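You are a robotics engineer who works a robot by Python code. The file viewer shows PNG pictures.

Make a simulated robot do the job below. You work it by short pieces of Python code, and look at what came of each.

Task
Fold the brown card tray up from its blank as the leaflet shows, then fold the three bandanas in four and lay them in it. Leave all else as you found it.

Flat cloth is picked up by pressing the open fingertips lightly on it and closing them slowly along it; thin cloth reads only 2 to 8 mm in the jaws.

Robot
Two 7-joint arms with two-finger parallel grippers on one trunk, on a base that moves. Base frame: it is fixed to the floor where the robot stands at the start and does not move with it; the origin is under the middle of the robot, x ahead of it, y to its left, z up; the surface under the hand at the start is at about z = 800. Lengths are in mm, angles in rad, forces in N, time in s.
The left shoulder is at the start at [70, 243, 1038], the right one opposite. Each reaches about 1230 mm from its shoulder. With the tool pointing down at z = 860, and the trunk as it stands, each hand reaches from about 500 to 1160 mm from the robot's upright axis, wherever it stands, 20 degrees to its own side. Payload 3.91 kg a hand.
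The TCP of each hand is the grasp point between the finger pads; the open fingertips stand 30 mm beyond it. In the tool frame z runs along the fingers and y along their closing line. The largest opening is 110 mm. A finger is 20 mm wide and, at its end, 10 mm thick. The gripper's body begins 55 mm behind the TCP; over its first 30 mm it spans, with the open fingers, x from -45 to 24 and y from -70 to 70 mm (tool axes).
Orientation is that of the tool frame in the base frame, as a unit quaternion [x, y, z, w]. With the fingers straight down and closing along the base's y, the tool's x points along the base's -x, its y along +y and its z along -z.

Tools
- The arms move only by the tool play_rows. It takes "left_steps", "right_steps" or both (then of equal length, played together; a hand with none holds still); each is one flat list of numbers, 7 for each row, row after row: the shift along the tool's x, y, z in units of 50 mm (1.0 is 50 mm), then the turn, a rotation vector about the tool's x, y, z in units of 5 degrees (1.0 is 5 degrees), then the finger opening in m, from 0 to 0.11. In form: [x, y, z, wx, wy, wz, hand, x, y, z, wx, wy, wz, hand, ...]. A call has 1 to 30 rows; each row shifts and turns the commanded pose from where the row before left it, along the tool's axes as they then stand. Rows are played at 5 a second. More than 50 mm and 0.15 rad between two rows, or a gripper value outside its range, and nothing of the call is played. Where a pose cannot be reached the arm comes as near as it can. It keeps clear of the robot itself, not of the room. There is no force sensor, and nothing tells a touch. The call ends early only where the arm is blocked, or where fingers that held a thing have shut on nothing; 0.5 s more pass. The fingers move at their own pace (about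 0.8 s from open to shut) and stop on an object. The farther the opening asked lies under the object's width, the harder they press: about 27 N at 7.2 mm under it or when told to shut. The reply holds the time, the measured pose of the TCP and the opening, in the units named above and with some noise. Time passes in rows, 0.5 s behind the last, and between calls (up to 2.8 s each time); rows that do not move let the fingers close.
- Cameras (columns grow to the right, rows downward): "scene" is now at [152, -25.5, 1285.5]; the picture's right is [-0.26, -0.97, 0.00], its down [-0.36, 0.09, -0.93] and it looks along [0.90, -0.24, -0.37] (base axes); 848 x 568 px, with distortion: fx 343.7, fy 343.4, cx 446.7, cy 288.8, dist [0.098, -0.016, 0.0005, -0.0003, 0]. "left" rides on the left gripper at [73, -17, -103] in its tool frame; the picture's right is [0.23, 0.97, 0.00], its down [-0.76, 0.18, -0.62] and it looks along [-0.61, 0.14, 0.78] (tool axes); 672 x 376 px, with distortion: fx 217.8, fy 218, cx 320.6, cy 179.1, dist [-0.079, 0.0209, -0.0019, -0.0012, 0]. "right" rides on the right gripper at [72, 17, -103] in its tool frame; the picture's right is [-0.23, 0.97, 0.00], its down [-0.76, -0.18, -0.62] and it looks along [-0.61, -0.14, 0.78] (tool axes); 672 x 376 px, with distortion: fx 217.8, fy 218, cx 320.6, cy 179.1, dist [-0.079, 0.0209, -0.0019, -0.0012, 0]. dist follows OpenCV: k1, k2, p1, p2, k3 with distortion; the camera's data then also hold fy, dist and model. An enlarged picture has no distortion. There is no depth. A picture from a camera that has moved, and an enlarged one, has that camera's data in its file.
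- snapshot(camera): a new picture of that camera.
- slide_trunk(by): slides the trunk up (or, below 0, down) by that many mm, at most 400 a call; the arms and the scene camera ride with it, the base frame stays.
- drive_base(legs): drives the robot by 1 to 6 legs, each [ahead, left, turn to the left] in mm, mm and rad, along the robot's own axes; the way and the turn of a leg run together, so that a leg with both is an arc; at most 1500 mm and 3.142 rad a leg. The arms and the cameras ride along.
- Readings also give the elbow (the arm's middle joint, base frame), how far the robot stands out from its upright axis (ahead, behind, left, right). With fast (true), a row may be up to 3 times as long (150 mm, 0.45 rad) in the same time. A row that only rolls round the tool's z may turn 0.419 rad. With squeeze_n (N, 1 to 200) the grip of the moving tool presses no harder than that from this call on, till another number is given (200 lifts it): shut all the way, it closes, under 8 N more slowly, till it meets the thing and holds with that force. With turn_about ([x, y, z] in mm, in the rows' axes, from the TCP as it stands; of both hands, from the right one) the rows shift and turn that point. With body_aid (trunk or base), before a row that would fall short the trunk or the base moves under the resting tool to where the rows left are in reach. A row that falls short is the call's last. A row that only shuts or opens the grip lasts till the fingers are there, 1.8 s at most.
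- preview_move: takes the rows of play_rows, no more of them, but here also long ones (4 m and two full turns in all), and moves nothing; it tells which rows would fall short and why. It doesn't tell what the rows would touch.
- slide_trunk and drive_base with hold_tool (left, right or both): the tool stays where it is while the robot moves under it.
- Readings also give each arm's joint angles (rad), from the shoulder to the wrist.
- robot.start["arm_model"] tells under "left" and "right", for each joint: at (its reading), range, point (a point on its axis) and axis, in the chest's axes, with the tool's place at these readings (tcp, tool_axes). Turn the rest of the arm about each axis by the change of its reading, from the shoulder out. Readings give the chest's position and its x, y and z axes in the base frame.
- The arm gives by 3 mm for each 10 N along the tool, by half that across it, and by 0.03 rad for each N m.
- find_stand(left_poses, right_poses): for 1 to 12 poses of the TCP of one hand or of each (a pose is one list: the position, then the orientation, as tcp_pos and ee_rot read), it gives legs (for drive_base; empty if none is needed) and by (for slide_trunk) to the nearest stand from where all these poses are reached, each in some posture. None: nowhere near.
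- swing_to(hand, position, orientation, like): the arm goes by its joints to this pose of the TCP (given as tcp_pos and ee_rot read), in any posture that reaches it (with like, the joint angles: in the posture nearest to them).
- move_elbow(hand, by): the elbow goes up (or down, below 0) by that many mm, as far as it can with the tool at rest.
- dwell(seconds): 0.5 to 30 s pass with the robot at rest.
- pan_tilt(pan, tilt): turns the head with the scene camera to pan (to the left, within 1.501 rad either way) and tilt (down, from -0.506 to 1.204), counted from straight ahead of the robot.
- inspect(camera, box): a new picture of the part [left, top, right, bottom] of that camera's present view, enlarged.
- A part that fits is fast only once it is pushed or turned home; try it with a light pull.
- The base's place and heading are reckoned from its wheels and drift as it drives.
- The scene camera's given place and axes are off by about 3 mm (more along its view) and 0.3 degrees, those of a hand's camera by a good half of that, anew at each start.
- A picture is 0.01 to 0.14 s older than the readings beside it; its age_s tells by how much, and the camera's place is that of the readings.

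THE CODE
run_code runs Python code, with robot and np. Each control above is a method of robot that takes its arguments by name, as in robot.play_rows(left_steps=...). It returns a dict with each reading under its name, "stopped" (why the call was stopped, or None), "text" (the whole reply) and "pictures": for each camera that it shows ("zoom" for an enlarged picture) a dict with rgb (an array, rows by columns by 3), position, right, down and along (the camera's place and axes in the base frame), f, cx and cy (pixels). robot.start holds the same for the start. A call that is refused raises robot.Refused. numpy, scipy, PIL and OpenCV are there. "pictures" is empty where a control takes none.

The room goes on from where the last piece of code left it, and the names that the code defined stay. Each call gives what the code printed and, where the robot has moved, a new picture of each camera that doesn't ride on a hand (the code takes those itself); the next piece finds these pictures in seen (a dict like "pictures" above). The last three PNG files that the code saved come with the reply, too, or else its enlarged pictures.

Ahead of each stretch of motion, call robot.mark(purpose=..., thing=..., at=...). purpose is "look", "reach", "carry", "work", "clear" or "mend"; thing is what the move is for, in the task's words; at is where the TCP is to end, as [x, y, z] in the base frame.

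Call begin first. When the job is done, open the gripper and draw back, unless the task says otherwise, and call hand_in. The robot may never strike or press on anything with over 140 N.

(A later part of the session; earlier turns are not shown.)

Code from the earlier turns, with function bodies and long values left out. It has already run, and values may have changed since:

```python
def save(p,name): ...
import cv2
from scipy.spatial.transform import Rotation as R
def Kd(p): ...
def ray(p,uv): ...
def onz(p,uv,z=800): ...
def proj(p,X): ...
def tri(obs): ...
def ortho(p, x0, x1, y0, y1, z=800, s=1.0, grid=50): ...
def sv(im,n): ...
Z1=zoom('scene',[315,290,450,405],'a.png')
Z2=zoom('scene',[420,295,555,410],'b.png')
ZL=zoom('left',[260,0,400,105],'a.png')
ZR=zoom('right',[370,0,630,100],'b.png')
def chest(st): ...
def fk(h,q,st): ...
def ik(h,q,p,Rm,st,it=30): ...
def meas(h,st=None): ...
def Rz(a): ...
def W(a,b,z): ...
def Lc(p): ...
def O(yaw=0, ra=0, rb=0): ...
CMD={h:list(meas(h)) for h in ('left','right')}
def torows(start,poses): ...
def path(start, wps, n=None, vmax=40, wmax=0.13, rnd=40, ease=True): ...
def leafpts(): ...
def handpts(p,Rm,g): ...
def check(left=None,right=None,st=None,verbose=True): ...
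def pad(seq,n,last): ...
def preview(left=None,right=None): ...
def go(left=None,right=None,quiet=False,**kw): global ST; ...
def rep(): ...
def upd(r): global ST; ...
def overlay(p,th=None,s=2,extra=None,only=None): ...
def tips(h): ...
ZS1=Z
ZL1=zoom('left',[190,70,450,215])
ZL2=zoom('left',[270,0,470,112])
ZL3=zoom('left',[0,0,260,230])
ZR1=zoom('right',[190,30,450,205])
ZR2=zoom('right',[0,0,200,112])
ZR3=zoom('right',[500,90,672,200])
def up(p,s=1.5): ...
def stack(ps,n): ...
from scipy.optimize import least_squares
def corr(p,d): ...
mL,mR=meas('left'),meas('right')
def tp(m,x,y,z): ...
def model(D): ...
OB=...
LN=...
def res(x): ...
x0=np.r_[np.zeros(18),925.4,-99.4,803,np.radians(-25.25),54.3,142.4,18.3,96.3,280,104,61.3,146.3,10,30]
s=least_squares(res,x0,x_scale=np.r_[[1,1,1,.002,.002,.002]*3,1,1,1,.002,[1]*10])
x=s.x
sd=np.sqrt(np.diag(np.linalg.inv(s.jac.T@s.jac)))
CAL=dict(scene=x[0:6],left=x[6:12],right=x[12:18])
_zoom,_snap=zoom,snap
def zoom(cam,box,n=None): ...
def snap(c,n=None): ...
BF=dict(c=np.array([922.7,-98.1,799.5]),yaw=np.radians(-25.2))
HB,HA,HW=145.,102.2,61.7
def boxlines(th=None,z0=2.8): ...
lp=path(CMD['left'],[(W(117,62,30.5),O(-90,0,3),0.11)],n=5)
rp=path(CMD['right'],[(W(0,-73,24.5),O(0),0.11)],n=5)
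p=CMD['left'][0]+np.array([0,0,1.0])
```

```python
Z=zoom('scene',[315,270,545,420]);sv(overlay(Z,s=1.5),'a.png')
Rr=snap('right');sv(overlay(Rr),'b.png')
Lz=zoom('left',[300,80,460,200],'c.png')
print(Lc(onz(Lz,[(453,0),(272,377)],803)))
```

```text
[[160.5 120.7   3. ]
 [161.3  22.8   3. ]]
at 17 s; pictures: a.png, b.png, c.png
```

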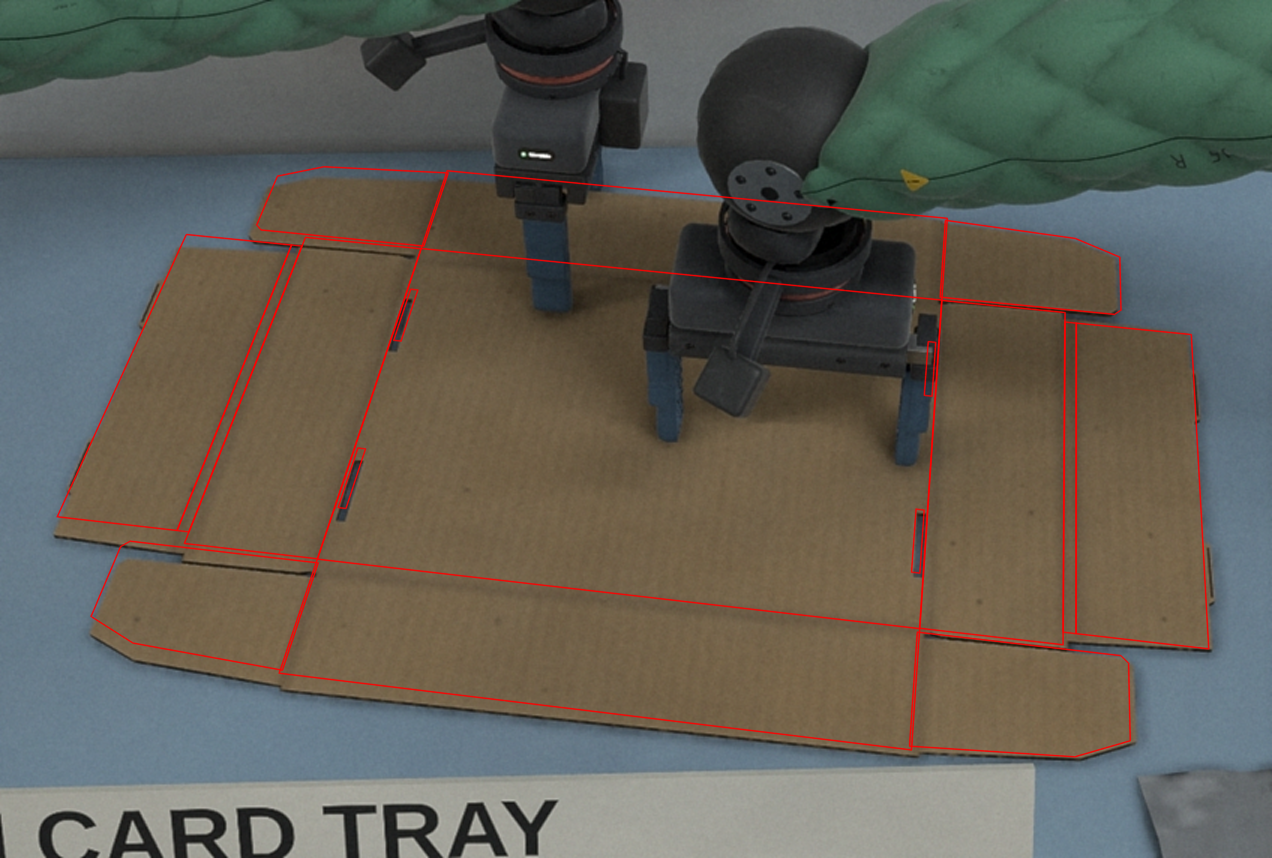

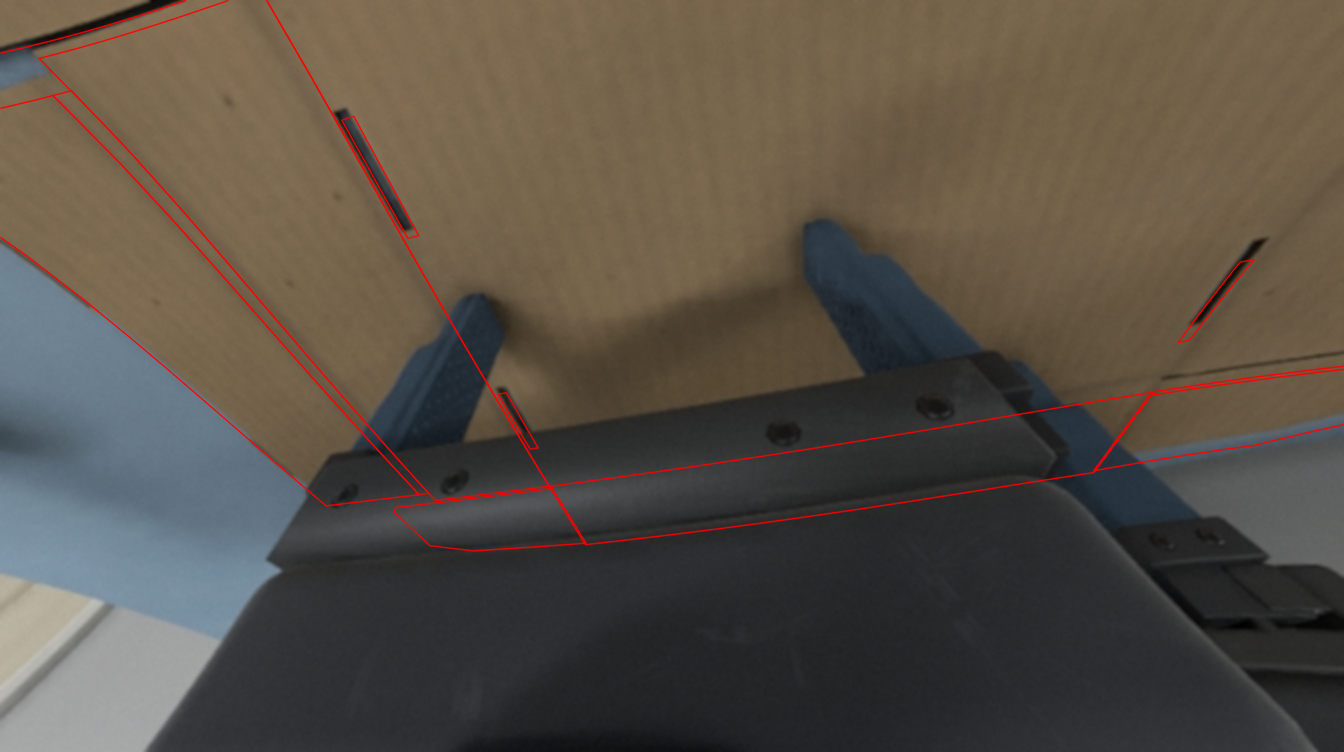

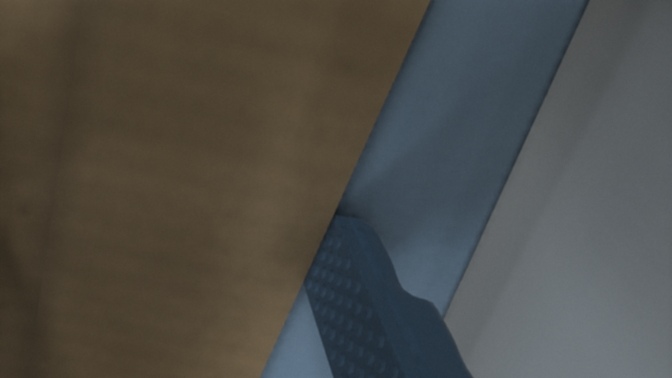

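```python
p0=Lc(CMD['left'][0]);print(p0)
lp=[(CMD['left'][0],CMD['left'][1],0.072)]
for th in (3,9,17,26,35):
    t=np.radians(th);lp.append((W(p0[0]-61.7*(1-np.cos(t))+3*np.sin(t),p0[1],p0[2]+0.4+61.7*np.sin(t)),CMD['left'][1],0.072))
pr=Lc(CMD['right'][0])
rp=[(W(pr[0],pr[1],pr[2]-3.5),O(0,-1.2,0),0.11)]
robot.mark(purpose='work',thing='far long wall of the brown card tray',at=lp[-1][0].tolist())
r=go(lp,rp)
Z=zoom('scene',[315,270,545,420],'a.png');Lz=snap('left','b.png');snap('right','c.png')
```

```text
[117.  62.  31.]
left loc [106.2  62.2  68.3] dev [-1.4  0.2  1.5] rot [-0. -0.  0.] gap 72.5 q [1.28, 0.43, -1.72, 1.28, 1.42, -1.27, -0.81] elb [847.0, 339.0, 1236.0]
right loc [ -1.8 -71.4  33. ] dev [-1.8  1.6 12.5] rot [ 1.1 -0.   0.2] gap 109.0 q [1.34, 0.43, -1.95, 1.57, -1.81, 1.11, -1.77] elb [588.0, -493.0, 1260.0]
t 19.1 chest [198.7, 88.8, 1386.9]
at 19 s; pictures: scene, a.png, b.png, c.png
```

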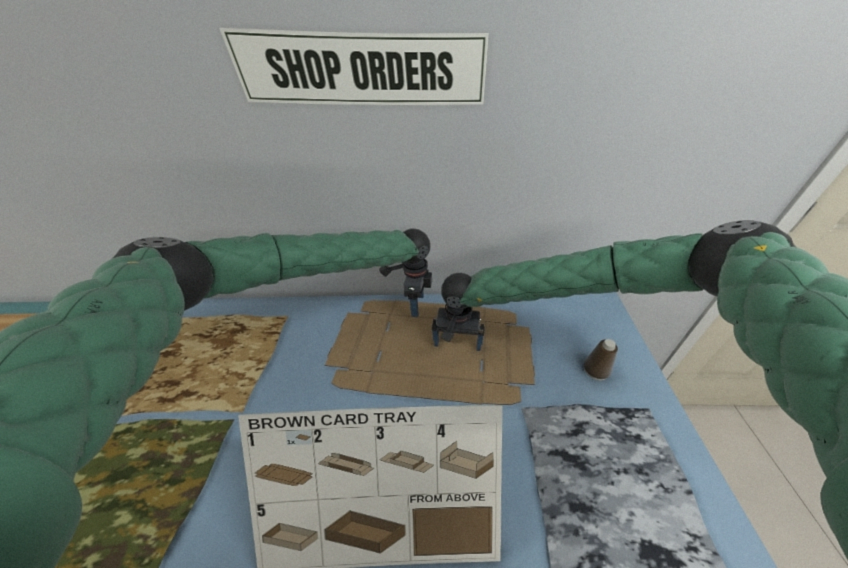

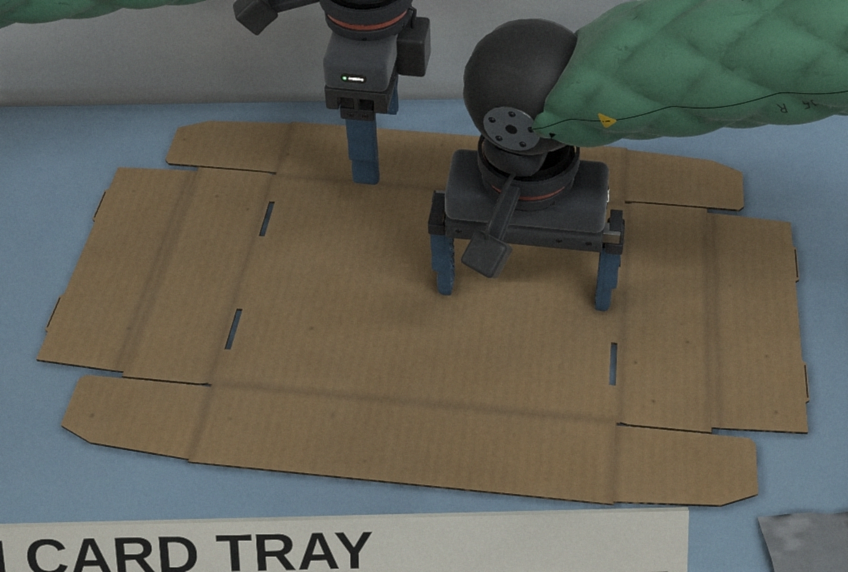

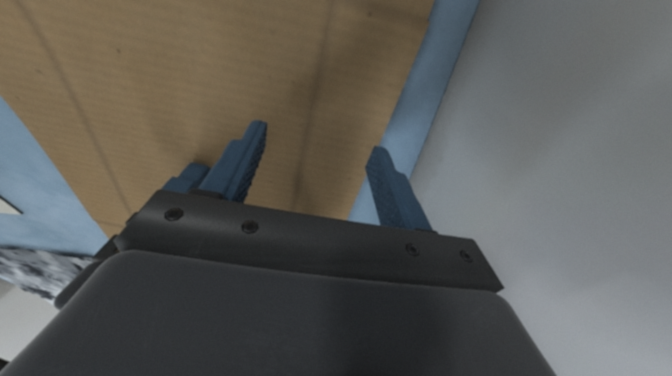

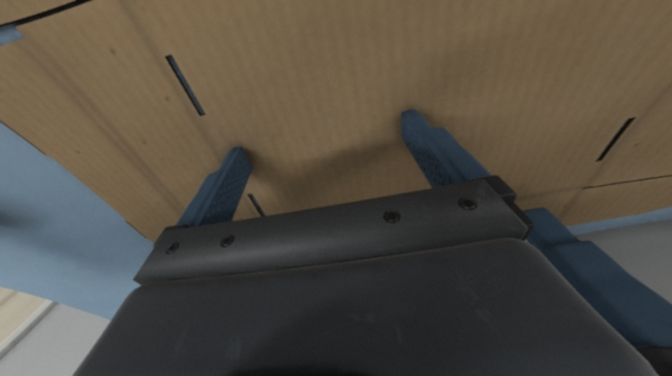

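```python
from scipy import ndimage as ndi
def orthoL(p,a0,a1,b0,b1,z,s=2):
    A=a1-(np.arange(int((a1-a0)*s))+.5)/s;B=b1-(np.arange(int((b1-b0)*s))+.5)/s
    AA,BB=np.meshgrid(A,B,indexing='ij')
    X=np.stack([AA,BB,np.full_like(AA,z)],-1).reshape(-1,3)@Rz(BF['yaw']).T+BF['c']
    uv=proj(p,X).reshape(*AA.shape,2).astype(np.float32)
    return cv2.remap(p['rgb'],uv[...,0],uv[...,1],cv2.INTER_LINEAR),AA,BB
def slots(p,which,rad=14,z=3):
    out=[]
    for sa,sb in which:
        a,b=sa*53.8,sb*141.3
        im,AA,BB=orthoL(p,a-18-rad,a+18+rad,b-rad,b+rad,z,3);f=im.astype(float)
        d=f[...,0]-f[...,2];m=d<0.45*np.median(d);lab,n=ndi.label(m)
        best=None
        for i in range(1,n+1):
            k=lab==i;ar=k.sum()/9;L=np.ptp(AA[k])
            if 70<ar<330 and 31<L<42:best=(AA[k].mean(),BB[k].mean(),ar,L)
        print('slot',sa,sb,None if best is None else np.array(best))
        if best:out.append(((a,b),best[:2]))
    return out
def refit(prs,apply=True):
    A=np.array([p[0] for p in prs]);B=np.array([p[1] for p in prs]);ma,mb=A.mean(0),B.mean(0)
    H=(A-ma).T@(B-mb);t=np.arctan2(H[0,1]-H[1,0],H[0,0]+H[1,1]);d=mb-Rz(t)[:2,:2]@ma
    print('shift',d,'turn %.2f'%np.degrees(t),'res',np.abs(A@Rz(t)[:2,:2].T+d-B).max().round(1))
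    if apply: BF['c']=W(d[0],d[1],0);BF['yaw']+=t;print('BF',BF['c'],'%.2f'%np.degrees(BF['yaw']))
Z=zoom('scene',[345,290,515,405]);refit(slots(Z,[(1,1),(-1,1),(-1,-1)]))
Rr=snap('right');refit(slots(Rr,[(1,1),(-1,-1)]),False)
sv(overlay(Z,s=1.5),'a.png');sv(overlay(snap('left')),'b.png')
zoom('scene',[345,290,405,330],'c.png');rep()
```

```text
slot 1 1 [ 44.1 142.1 164.8  36. ]
slot -1 1 [-63.6 139.6 166.2  35.7]
slot -1 -1 [ -56.9 -142.8  173.4   35.7]
shift [-6.4 -0.3] turn 1.35 res 0.1
BF [916.7 -95.7 800. ] -23.85
slot 1 1 [ 52.5 138.6 105.   33.7]
slot -1 -1 [ -53.3 -140.5  148.1   35.7]
shift [-0.4 -1. ] turn 0.08 res 1.8
left loc [114.1  59.9  68.3] dev [-1.4  0.3  1.5] rot [-0. -0.  0.] gap 72.5 q [1.28, 0.43, -1.72, 1.28, 1.42, -1.27, -0.81] elb [847.0, 339.0, 1236.0]
right loc [  3.  -71.1  33. ] dev [-1.8  1.7 12.5] rot [ 1.1 -0.   0.2] gap 109.0 q [1.34, 0.43, -1.95, 1.57, -1.81, 1.11, -1.77] elb [588.0, -493.0, 1260.0]
t 19.1 chest [198.7, 88.8, 1386.9]
at 19 s; pictures: a.png, b.png, c.png
```

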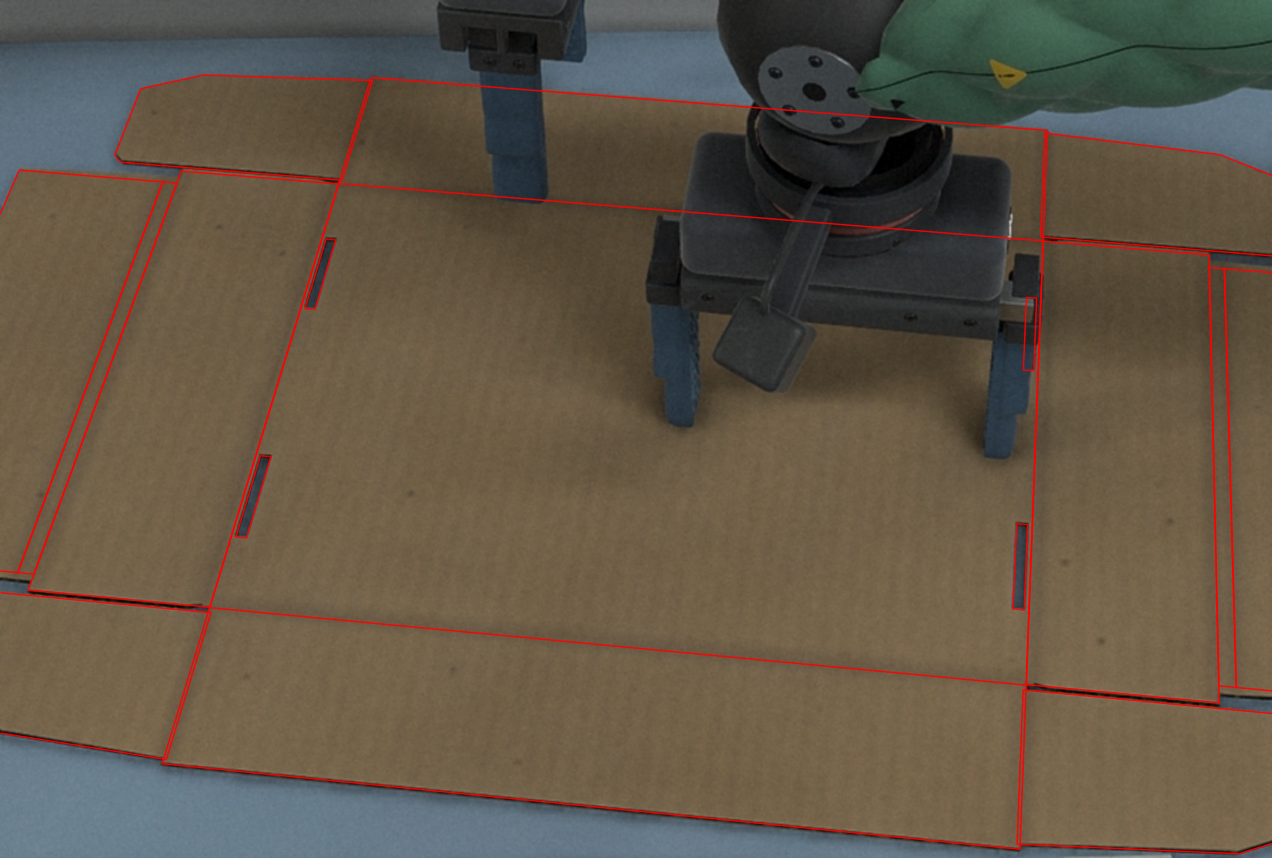

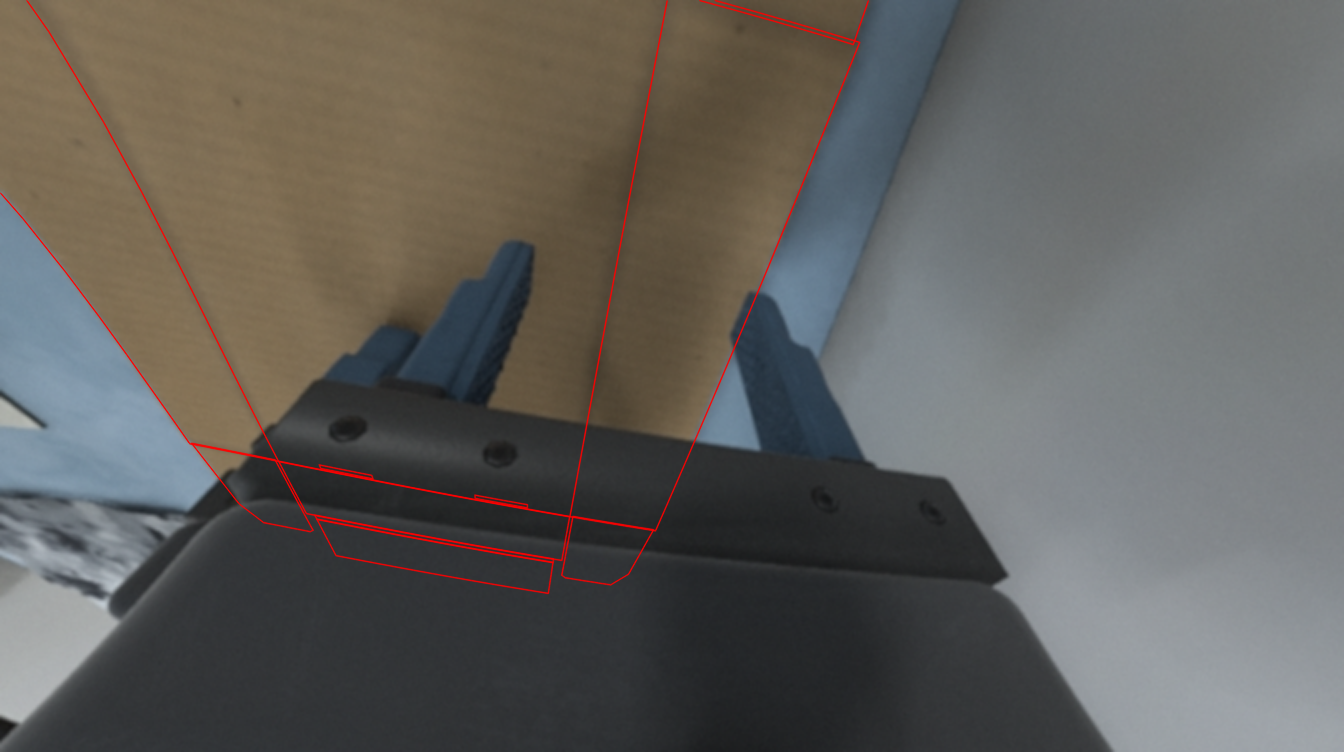

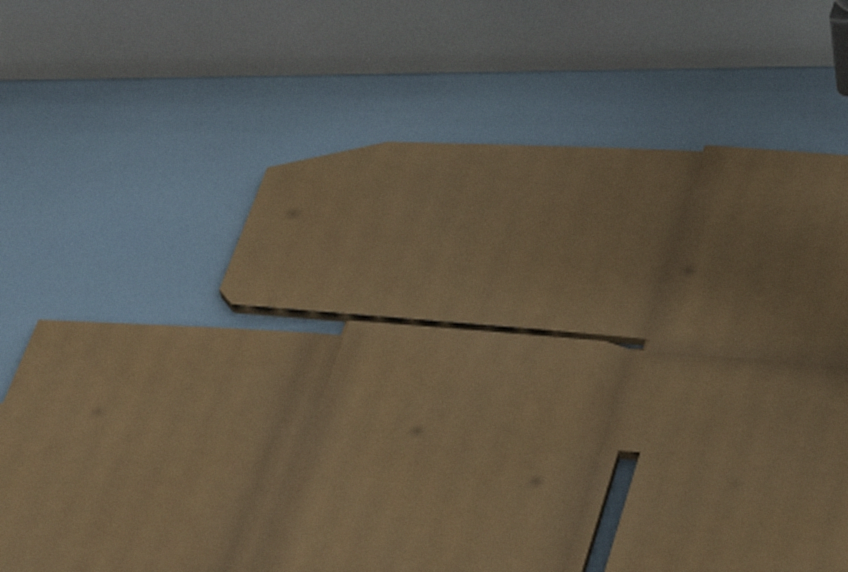

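```python
DEV=dict(left=np.array([-1.3,0.3,1.5]),right=np.array([-1.4,1.2,2.6]))  # free-air reading minus command, blank frame
def Wc(h,a,b,z): return W(*(np.array([a,b,z],float)-DEV[h]))
def face(h,Rm,a,b,z,side,g=110,x=0):
    # TCP command that puts the inner tip edge of the finger on tool-y side `side` at blank-frame (a,b,z)
    return Wc(h,a,b,z)-Rm@np.array([x,side*g/2,30.])
RL=O(-90,0,2.5);print((RL[:,1]@Rz(BF['yaw'])))
bL=58
lp=path(CMD['left'],[(face('left',RL,170,bL,16,1),RL,0.11),(face('left',RL,170,bL,-1.2,1),RL,0.11)],n=5,rnd=6)
lp=[(p,Rm,0.11) for p,Rm,g in lp]
lp+=[(face('left',RL,165,bL,-1.2,1),RL,0.11),(face('left',RL,160,bL,-1.0,1),RL,0.11),(face('left',RL,158.5,bL,-0.5,1),RL,0.11)]
for th,extra in ((2.5,6),(6,7),(11,8),(17,8.5),(25,8.5)):
    t=np.radians(th);lp.append((face('left',RL,102.2+61.7*np.cos(t)+3*np.sin(t)-extra,bL,-0.5+61.7*np.sin(t),1),RL,0.11))
check(lp,None)
robot.mark(purpose='mend',thing='far long wall of the brown card tray',at=lp[-1][0].tolist())
r=go(lp,None,squeeze_n=200)
Z=zoom('scene',[315,270,545,420],'a.png');Lz=snap('left','b.png');snap('right','c.png')
```

```text
[ 1.  0. -0.]
13 rows {'wall': 34, 'leafL': 125, 'leafR': 197, 'hands': 15, 'arms': 51, 'err': 0}
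  left q [1.26, 0.43, -1.73, 1.29, 1.4, -1.25, -0.77] elbow [ 846.1  339.9 1225.7]
  right q [1.32, 0.41, -1.96, 1.52, -1.81, 1.11, -1.79] elbow [ 595.1 -483.2 1250.4]
left loc [97.5 58.3 58.7] dev [-1.   0.6  2.3] rot [ 0.  -0.3  0. ] gap 109.4 q [1.27, 0.45, -1.73, 1.33, 1.39, -1.25, -0.74] elb [845.0, 350.0, 1232.0]
right loc [  2.6 -70.5  33. ] dev [-2.1  2.3 12.5] rot [1.1 0.1 0.6] gap 109.1 q [1.34, 0.43, -1.95, 1.57, -1.81, 1.11, -1.78] elb [589.0, -493.0, 1260.0]
t 22.1 chest [198.6, 89.2, 1386.1]
at 22 s; pictures: scene, a.png, b.png, c.png
```

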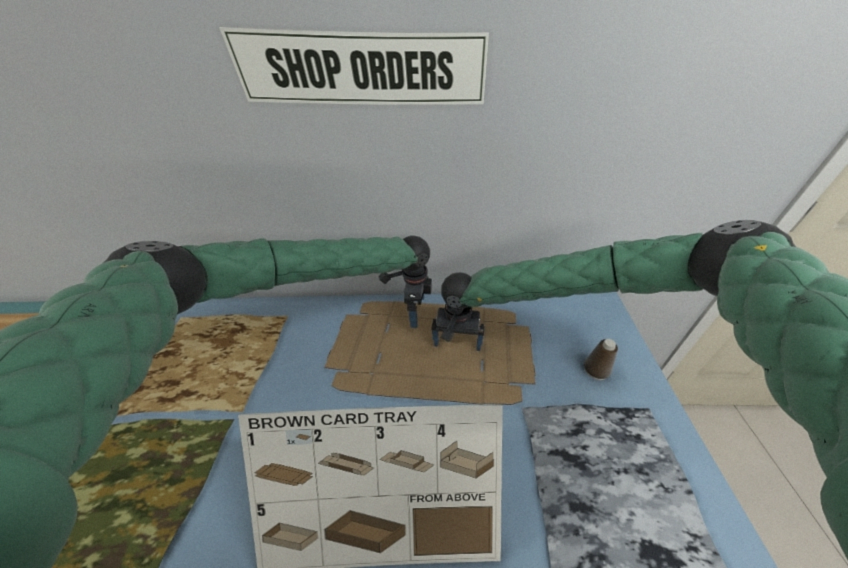

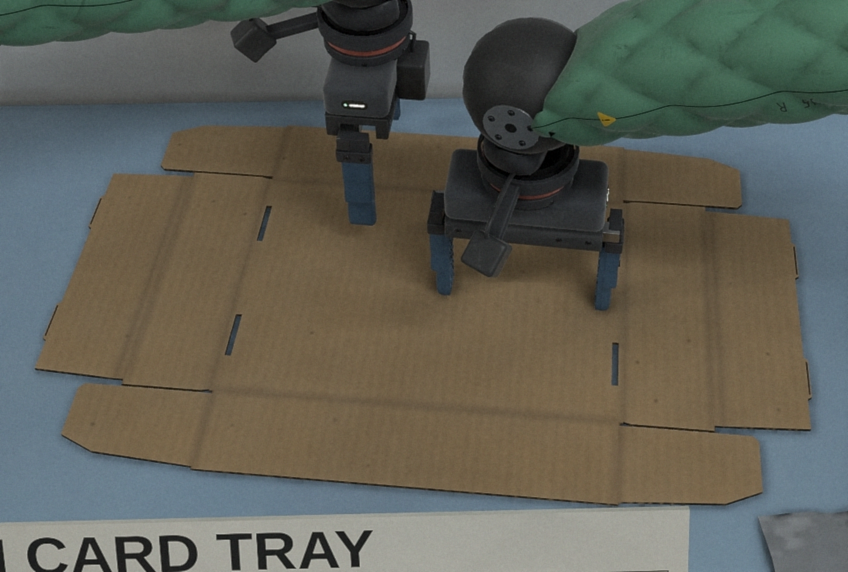

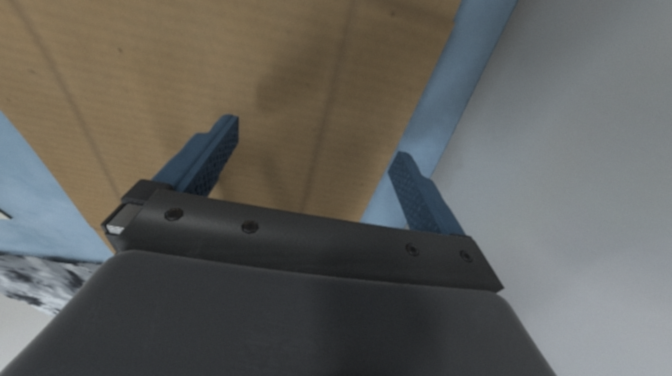

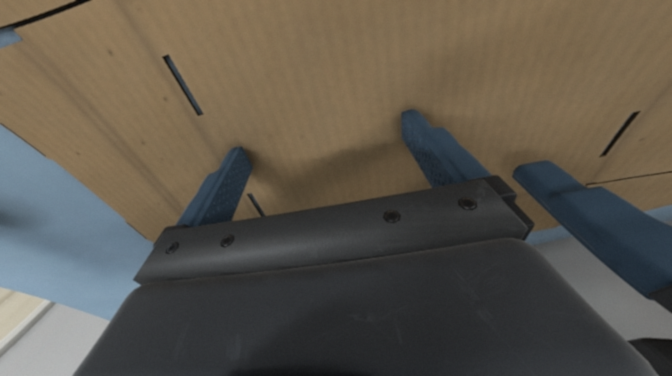

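```python
old=(BF['c'].copy(),BF['yaw']);e0=W(164,58,0)
Z=zoom('scene',[345,290,515,405]);refit(slots(Z,[(1,1),(-1,1),(-1,-1)]))
print('edge moved',(W(164,58,0)-e0)@Rz(old[1]));rep()
zoom('left',[205,100,265,150],'a.png');zoom('right',[500,145,590,200],'b.png');zoom('scene',[425,325,495,360],'c.png')
```

```text
slot 1 1 [ 48.2 142.1 162.6  35.7]
slot -1 1 [-59.4 140.1 166.3  36. ]
slot -1 -1 [ -54.4 -142.3  173.6   35.7]
shift [-3.1 -0.2] turn 1.01 res 0.1
BF [913.8 -94.5 800. ] -22.84
edge moved [-4.2  2.7  0. ]
left loc [101.7  56.6  58.7] dev [-1.   0.6  2.3] rot [ 0.  -0.3  0. ] gap 109.4 q [1.27, 0.45, -1.73, 1.33, 1.39, -1.25, -0.74] elb [845.0, 350.0, 1232.0]
right loc [  4.5 -70.4  33. ] dev [-2.1  2.3 12.5] rot [1.1 0.  0.6] gap 109.1 q [1.34, 0.43, -1.95, 1.57, -1.81, 1.11, -1.78] elb [589.0, -493.0, 1260.0]
t 22.1 chest [198.6, 89.2, 1386.1]
at 22 s; pictures: a.png, b.png, c.png
```

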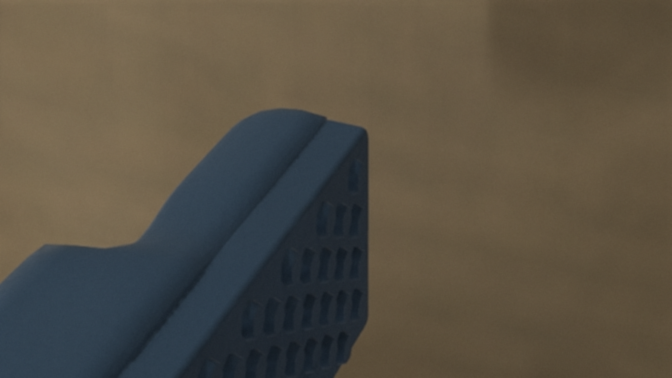

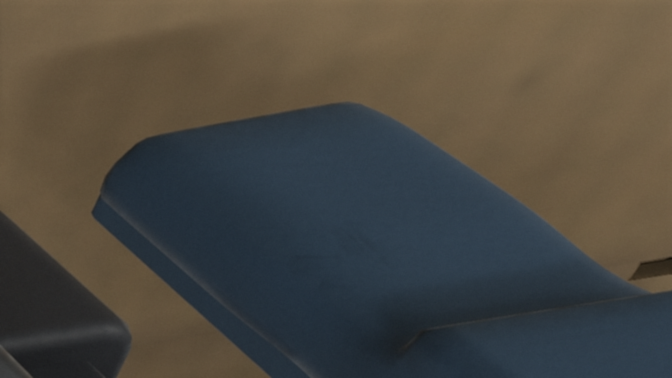

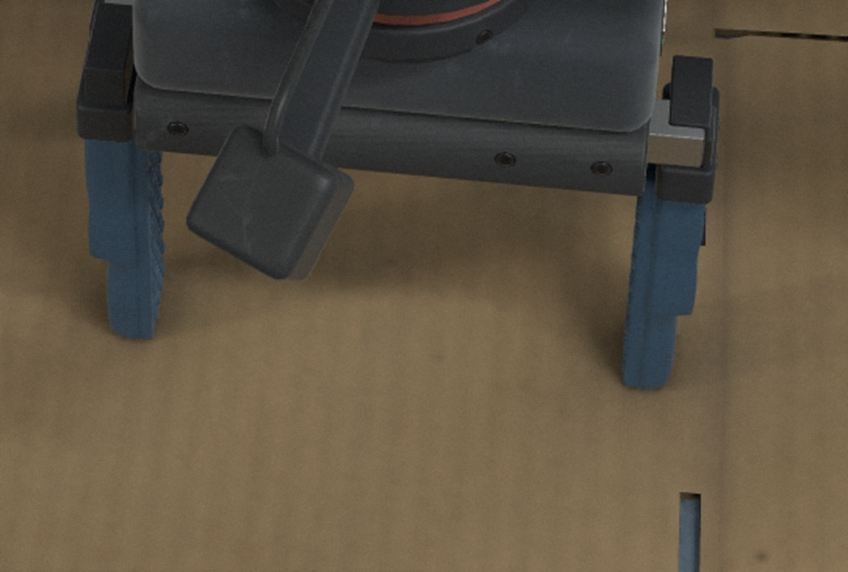

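```python
bL=30
RR=O(-90,0,0);RL=O(-90,0,2.0)
pr=Lc(CMD['right'][0])
rp=path(CMD['right'],[(W(pr[0]-10,pr[1]+5,55),O(-8),0.11),(face('right',RR,-168,bL,22,-1),RR,0.11),(face('right',RR,-168,bL,6,-1),RR,0.11)],n=15,rnd=14)
lp=path(CMD['left'],[(face('left',RL,169,bL,22,1),RL,0.11),(face('left',RL,169,bL,6,1),RL,0.11)],n=15,rnd=10)
check(lp,rp);preview(lp,rp)
robot.mark(purpose='mend',thing='brown card tray blank: stop at the near edge',at=rp[-1][0].tolist())
r=go(lp,rp)
sv(overlay(snap('left'),s=1.5),'a.png');sv(overlay(snap('right'),s=1.5),'b.png')
Z=zoom('scene',[345,290,515,405]);refit(slots(Z,[(1,1),(-1,1),(-1,-1),(1,-1)]),False);sv(overlay(Z,s=1.2),'c.png')
```

```text
15 rows {'wall': 44, 'leafL': 124, 'leafR': 110, 'hands': 4, 'arms': 50, 'err': 0}
  left q [1.24, 0.37, -1.73, 1.21, 1.39, -1.23, -0.76] elbow [ 842.9  306.8 1211.4]
  right q [1.2, 0.33, -1.82, 1.69, -1.98, 1.26, -0.02] elbow [ 600.1 -441.9 1188.4]
every row is in reach
left loc [115.4  30.9  38.3] dev [-0.9  1.2  1.9] rot [-0.   0.1  0. ] gap 109.4 q [1.25, 0.39, -1.72, 1.26, 1.37, -1.24, -0.73] elb [842.0, 319.0, 1217.0]
right loc [-114.    30.6   34.8] dev [-2.4  1.8  1.4] rot [-0.   0.2  0.2] gap 110.1 q [1.21, 0.34, -1.82, 1.72, -1.99, 1.27, 0.01] elb [599.0, -444.0, 1193.0]
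t 25.4 chest [202.3, 88.8, 1386.2]
slot 1 1 None
slot -1 1 [-53.6 141.2 150.8  35.7]
slot -1 -1 [ -53.8 -141.3  172.2   36.3]
slot 1 -1 None
shift [ 0.1 -0.1] turn -0.04 res 0.0
at 25 s; pictures: scene, a.png, b.png, c.png
```

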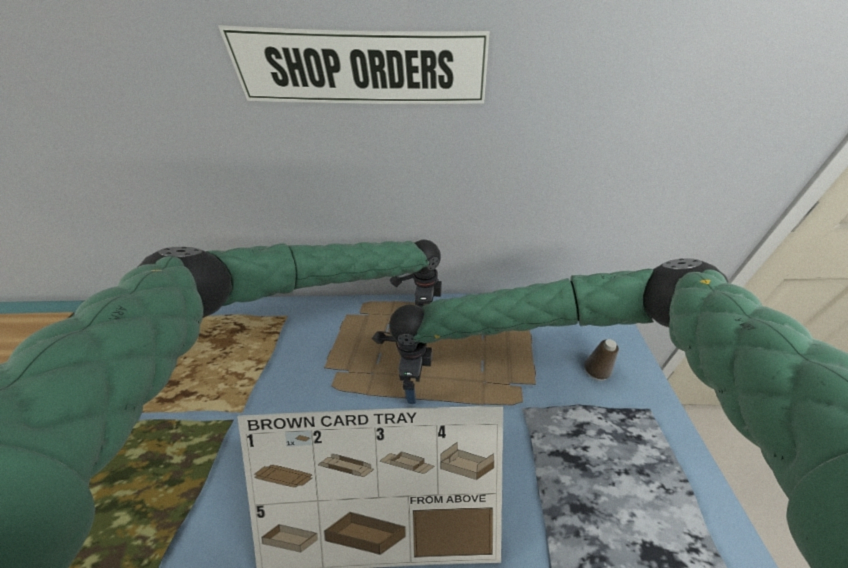

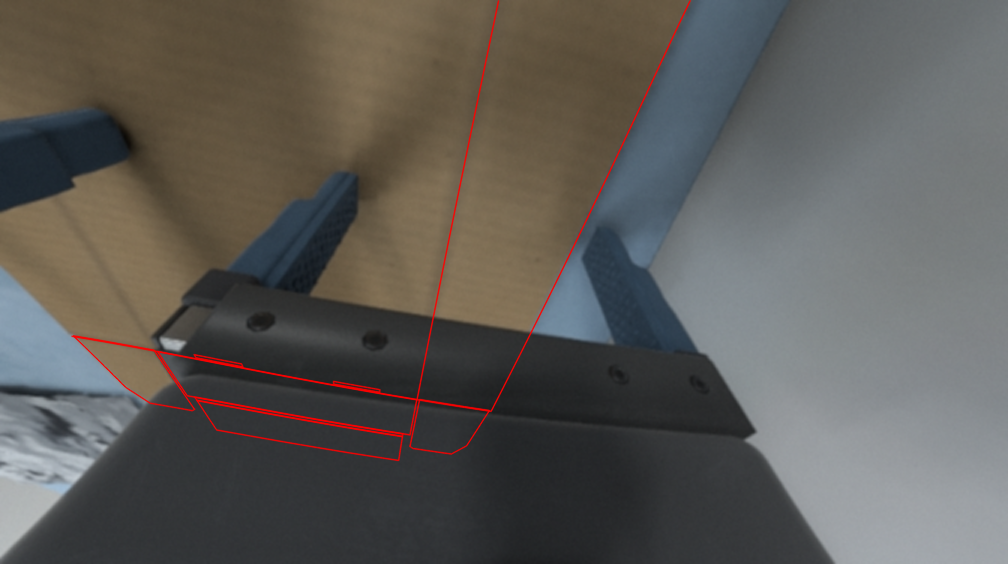

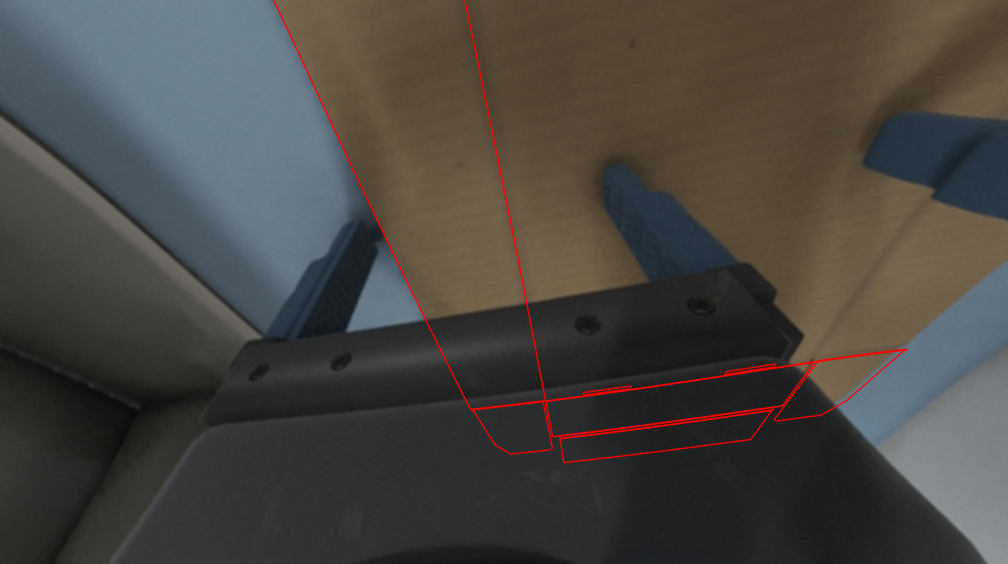

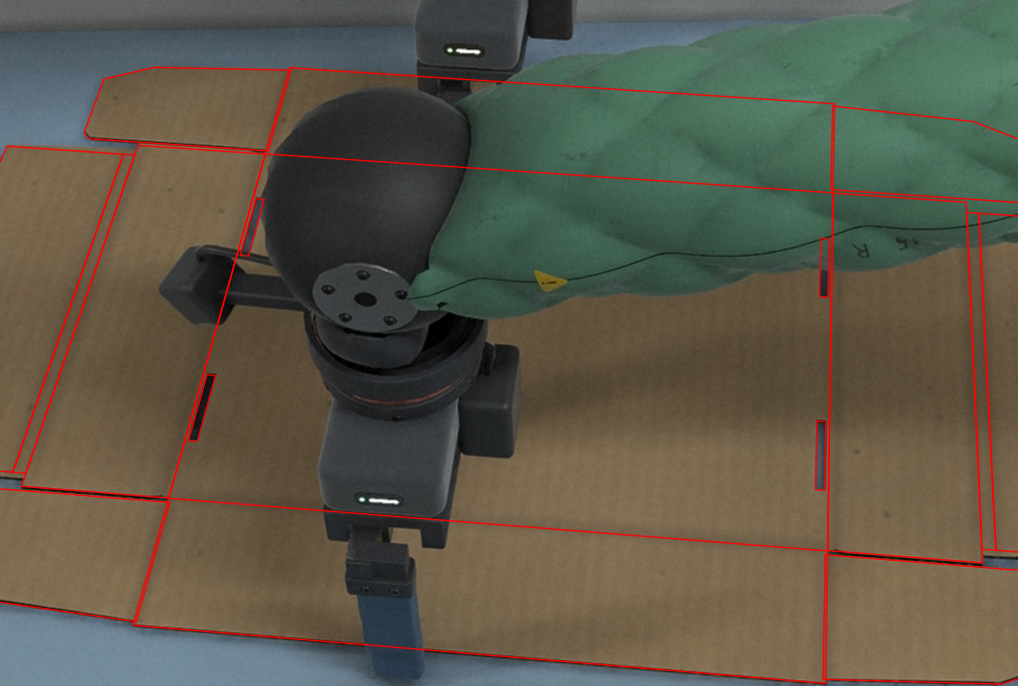

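```python
DEV=dict(left=np.array([-1.1,0.8,1.7]),right=np.array([-2.2,1.6,1.8]))
rp=[(face('right',RR,-166.5,bL,z,-1),RR,0.11) for z in (2,-2,-3.5,-3.5)]+[(face('right',RR,-164.5,bL,-3.5,-1),RR,0.11)]*2
lp=[(face('left',RL,a,bL,z,1),RL,0.11) for a,z in ((169,2),(168.5,-1.2),(166,-1.2),(162,-1.2),(158,-1.2),(155,-1.0))]
robot.mark(purpose='work',thing='far long wall of the brown card tray',at=lp[-1][0].tolist())
r=go(lp,rp)
A0=zoom('left',[330,90,470,200]);B0=zoom('right',[190,110,320,200]);C0=zoom('scene',[345,290,405,330])
stack([A0,B0],'a.png');sv(C0['rgb'],'b.png')
```

```text
left loc [106.   30.7  32.3] dev [3.8 1.5 3.1] rot [ 0.1 -1.1 -0. ] gap 110.1 q [1.25, 0.4, -1.75, 1.29, 1.36, -1.21, -0.7] elb [842.0, 325.0, 1217.0]
right loc [-112.6   30.7   32.2] dev [-5.3  2.3  7.5] rot [ 0.  -0.8  0.2] gap 110.1 q [1.21, 0.33, -1.83, 1.72, -2.01, 1.27, 0.02] elb [599.0, -443.0, 1192.0]
t 27.0 chest [200.9, 88.8, 1385.2]
[(378, 672, 3), (378, 672, 3)]
at 27 s; pictures: scene, a.png, b.png
```

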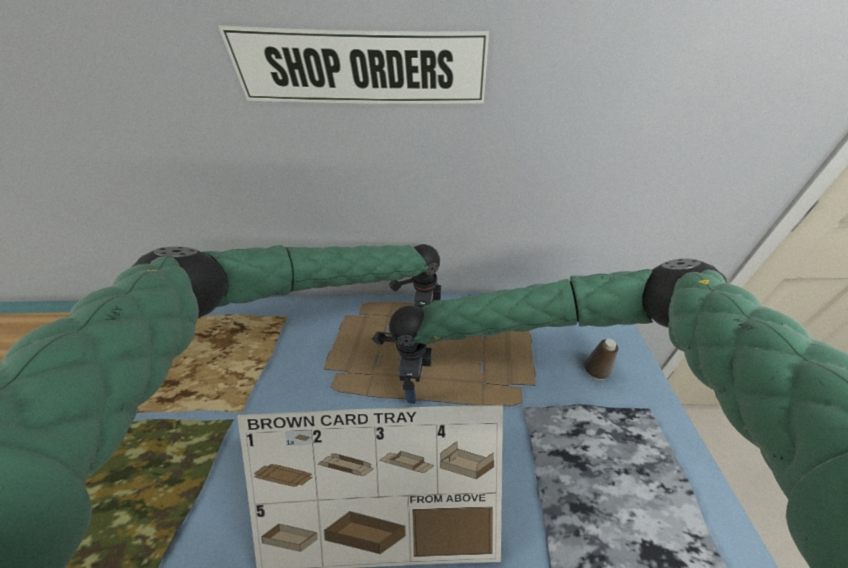

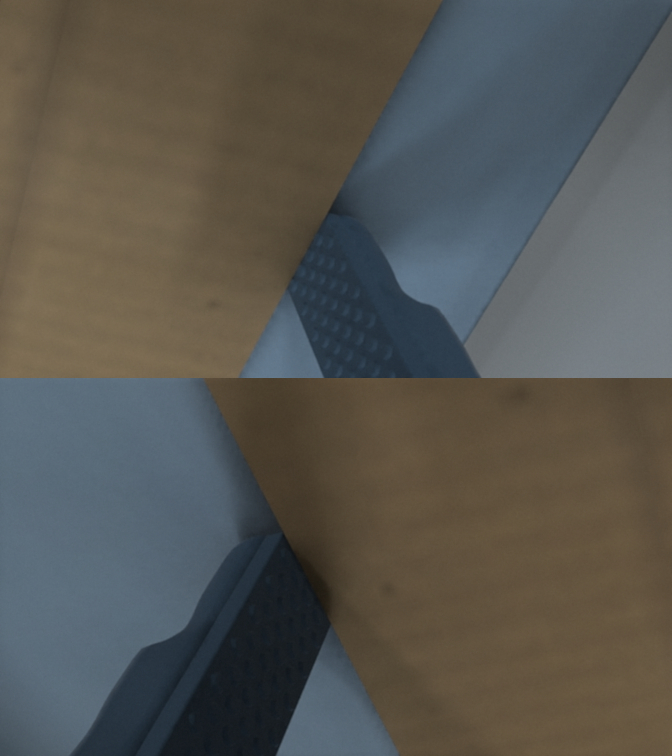

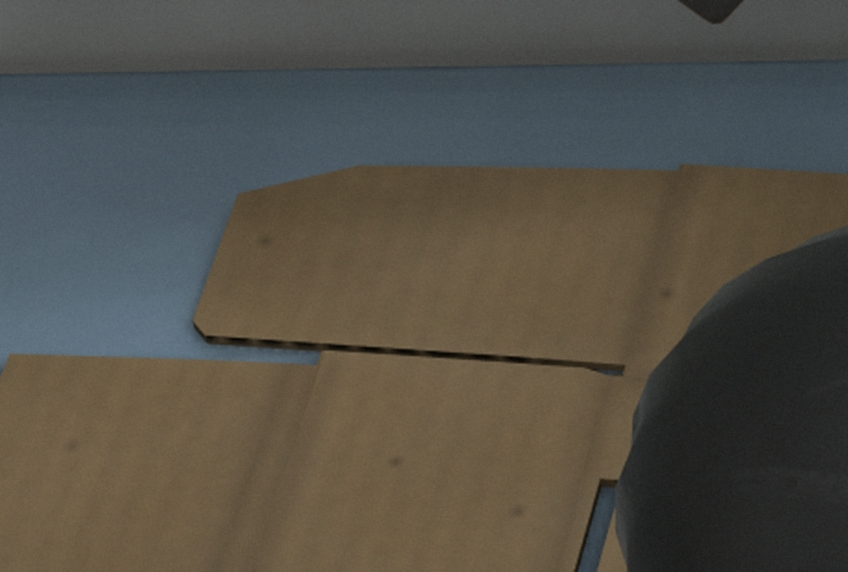

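```python
lp=[(face('left',RL,a,bL,z,1),RL,0.11) for a,z in ((155,2),(155,6))]
r=go(lp,None)
A1=zoom('left',[330,90,470,200]);C1=zoom('scene',[345,290,405,330])
stack([A0,A1],'a.png');stack([C0,C1],'b.png')
```

```text
left loc [105.7  30.7  38.8] dev [3.5 1.5 2.6] rot [-0.1 -1.   0. ] gap 110.1 q [1.25, 0.41, -1.74, 1.3, 1.36, -1.22, -0.7] elb [843.0, 327.0, 1220.0]
right loc [-112.5   30.7   32.1] dev [-5.2  2.3  7.4] rot [ 0.  -0.8  0.2] gap 110.1 q [1.21, 0.33, -1.83, 1.72, -2.01, 1.27, 0.02] elb [599.0, -443.0, 1192.0]
t 27.8 chest [200.9, 88.6, 1385.2]
[(378, 672, 3), (378, 672, 3)]
[(572, 848, 3), (572, 848, 3)]
at 28 s; pictures: scene, a.png, b.png
```

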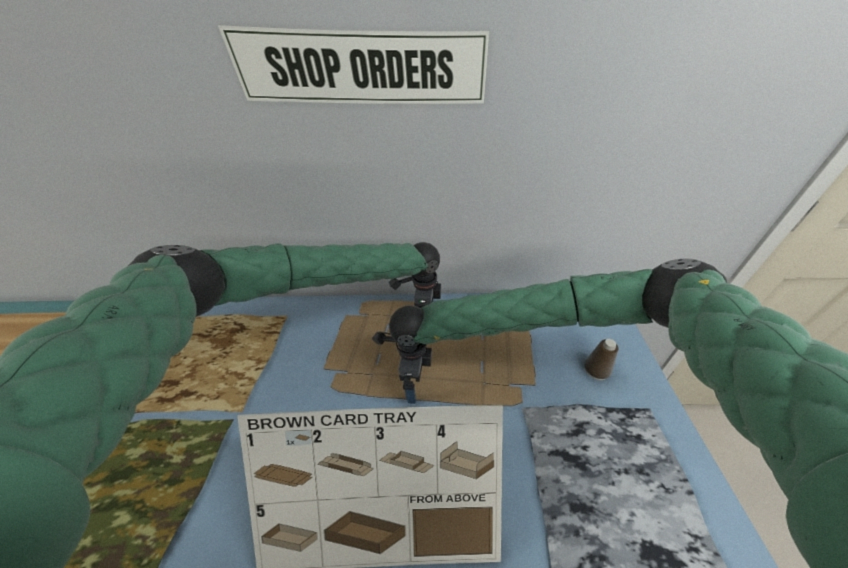

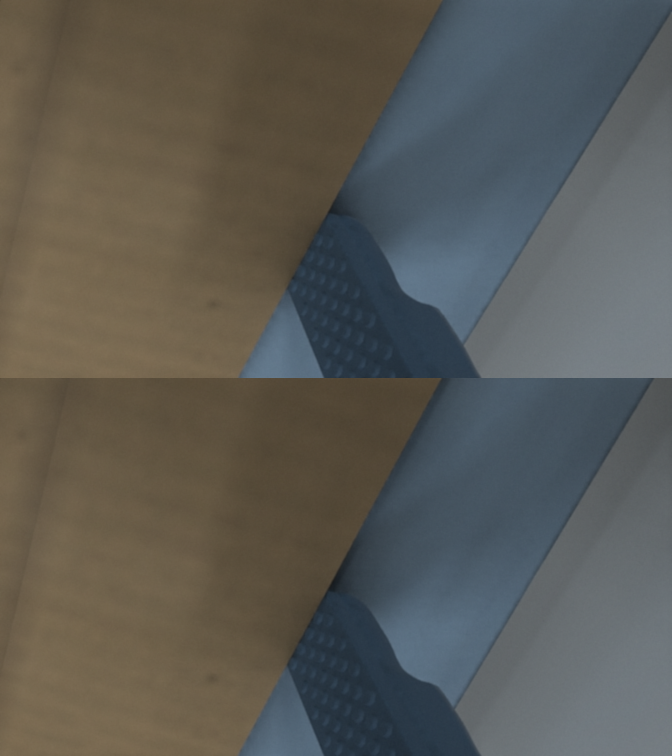

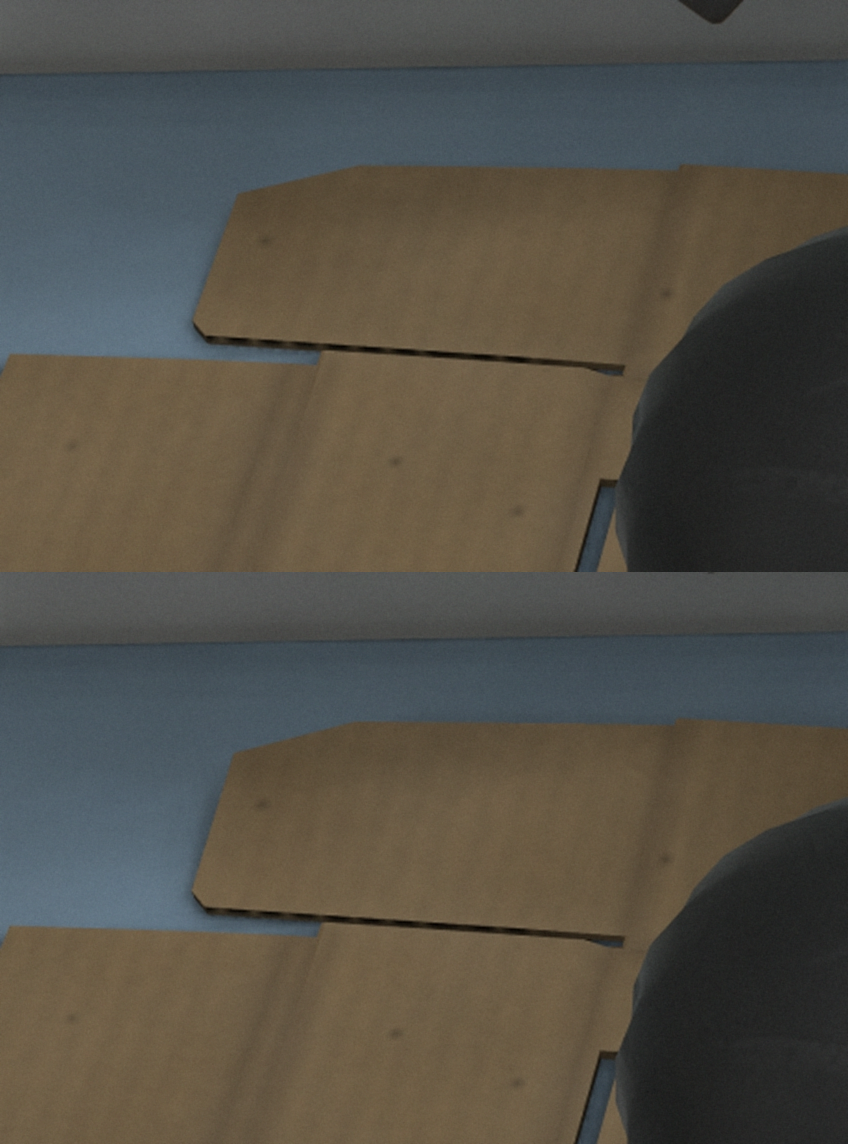

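```python
pl=[(154.5,12.5,110),(153.5,21,110),(151,31,110),(145,41,110),(138,47.5,110),(128,52,104),(116,50,88),(104,44,72),(95,40,60),(89,38,56),(89,38,56)]
lp=[(face('left',RL,a,bL,z,1,g),RL,g/1000) for a,z,g in pl]
m=check(lp,None)
assert m['hands']>15
robot.mark(purpose='work',thing='far long wall of the brown card tray',at=lp[-1][0].tolist())
r=go(lp,None)
C1=zoom('scene',[335,280,425,345]);A1=snap('right')
lp=[(face('left',RL,a,bL,z,1,g),RL,g/1000) for a,z,g in [(98,38,64),(112,38,84),(124,38,100)]]
r=go(lp,None)
C2=zoom('scene',[335,280,425,345]);A2=snap('right');A3=snap('left')
stack([C1,C2],'a.png');stack([A1,A2,A3],'b.png')
```

```text
11 rows {'wall': 58, 'leafL': 131, 'leafR': 113, 'hands': 34, 'arms': 42, 'err': 0}
  left q [1.27, 0.46, -1.75, 1.43, 1.36, -1.25, -0.63] elbow [ 849.1  353.4 1230.2]
  right q [1.2, 0.33, -1.83, 1.67, -1.98, 1.25, -0.02] elbow [ 602.7 -440.8 1185.7]
left loc [62.  30.3 69.1] dev [-1.2  1.1  1.8] rot [-0.3 -0.3  0. ] gap 56.3 q [1.28, 0.47, -1.74, 1.46, 1.35, -1.25, -0.61] elb [845.0, 362.0, 1236.0]
right loc [-109.5   30.6   32. ] dev [-2.2  2.2  7.3] rot [ 0.1 -0.9  0.2] gap 109.9 q [1.21, 0.33, -1.83, 1.71, -2.01, 1.26, 0.01] elb [599.0, -443.0, 1192.0]
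t 30.0 chest [199.7, 89.8, 1386.2]
left loc [75.6 30.4 70.2] dev [-0.6  1.2  2.2] rot [ 0.1 -0.2 -0. ] gap 100.2 q [1.28, 0.46, -1.74, 1.42, 1.36, -1.26, -0.64] elb [845.0, 353.0, 1235.0]
right loc [-109.5   30.6   32. ] dev [-2.2  2.2  7.3] rot [ 0.1 -0.9  0.2] gap 109.9 q [1.21, 0.33, -1.83, 1.71, -2.01, 1.26, 0.01] elb [599.0, -443.0, 1192.0]
t 31.0 chest [199.8, 89.6, 1386.2]
[(572, 848, 3), (572, 848, 3)]
[(376, 672, 3), (376, 672, 3), (376, 672, 3)]
at 31 s; pictures: scene, a.png, b.png
```

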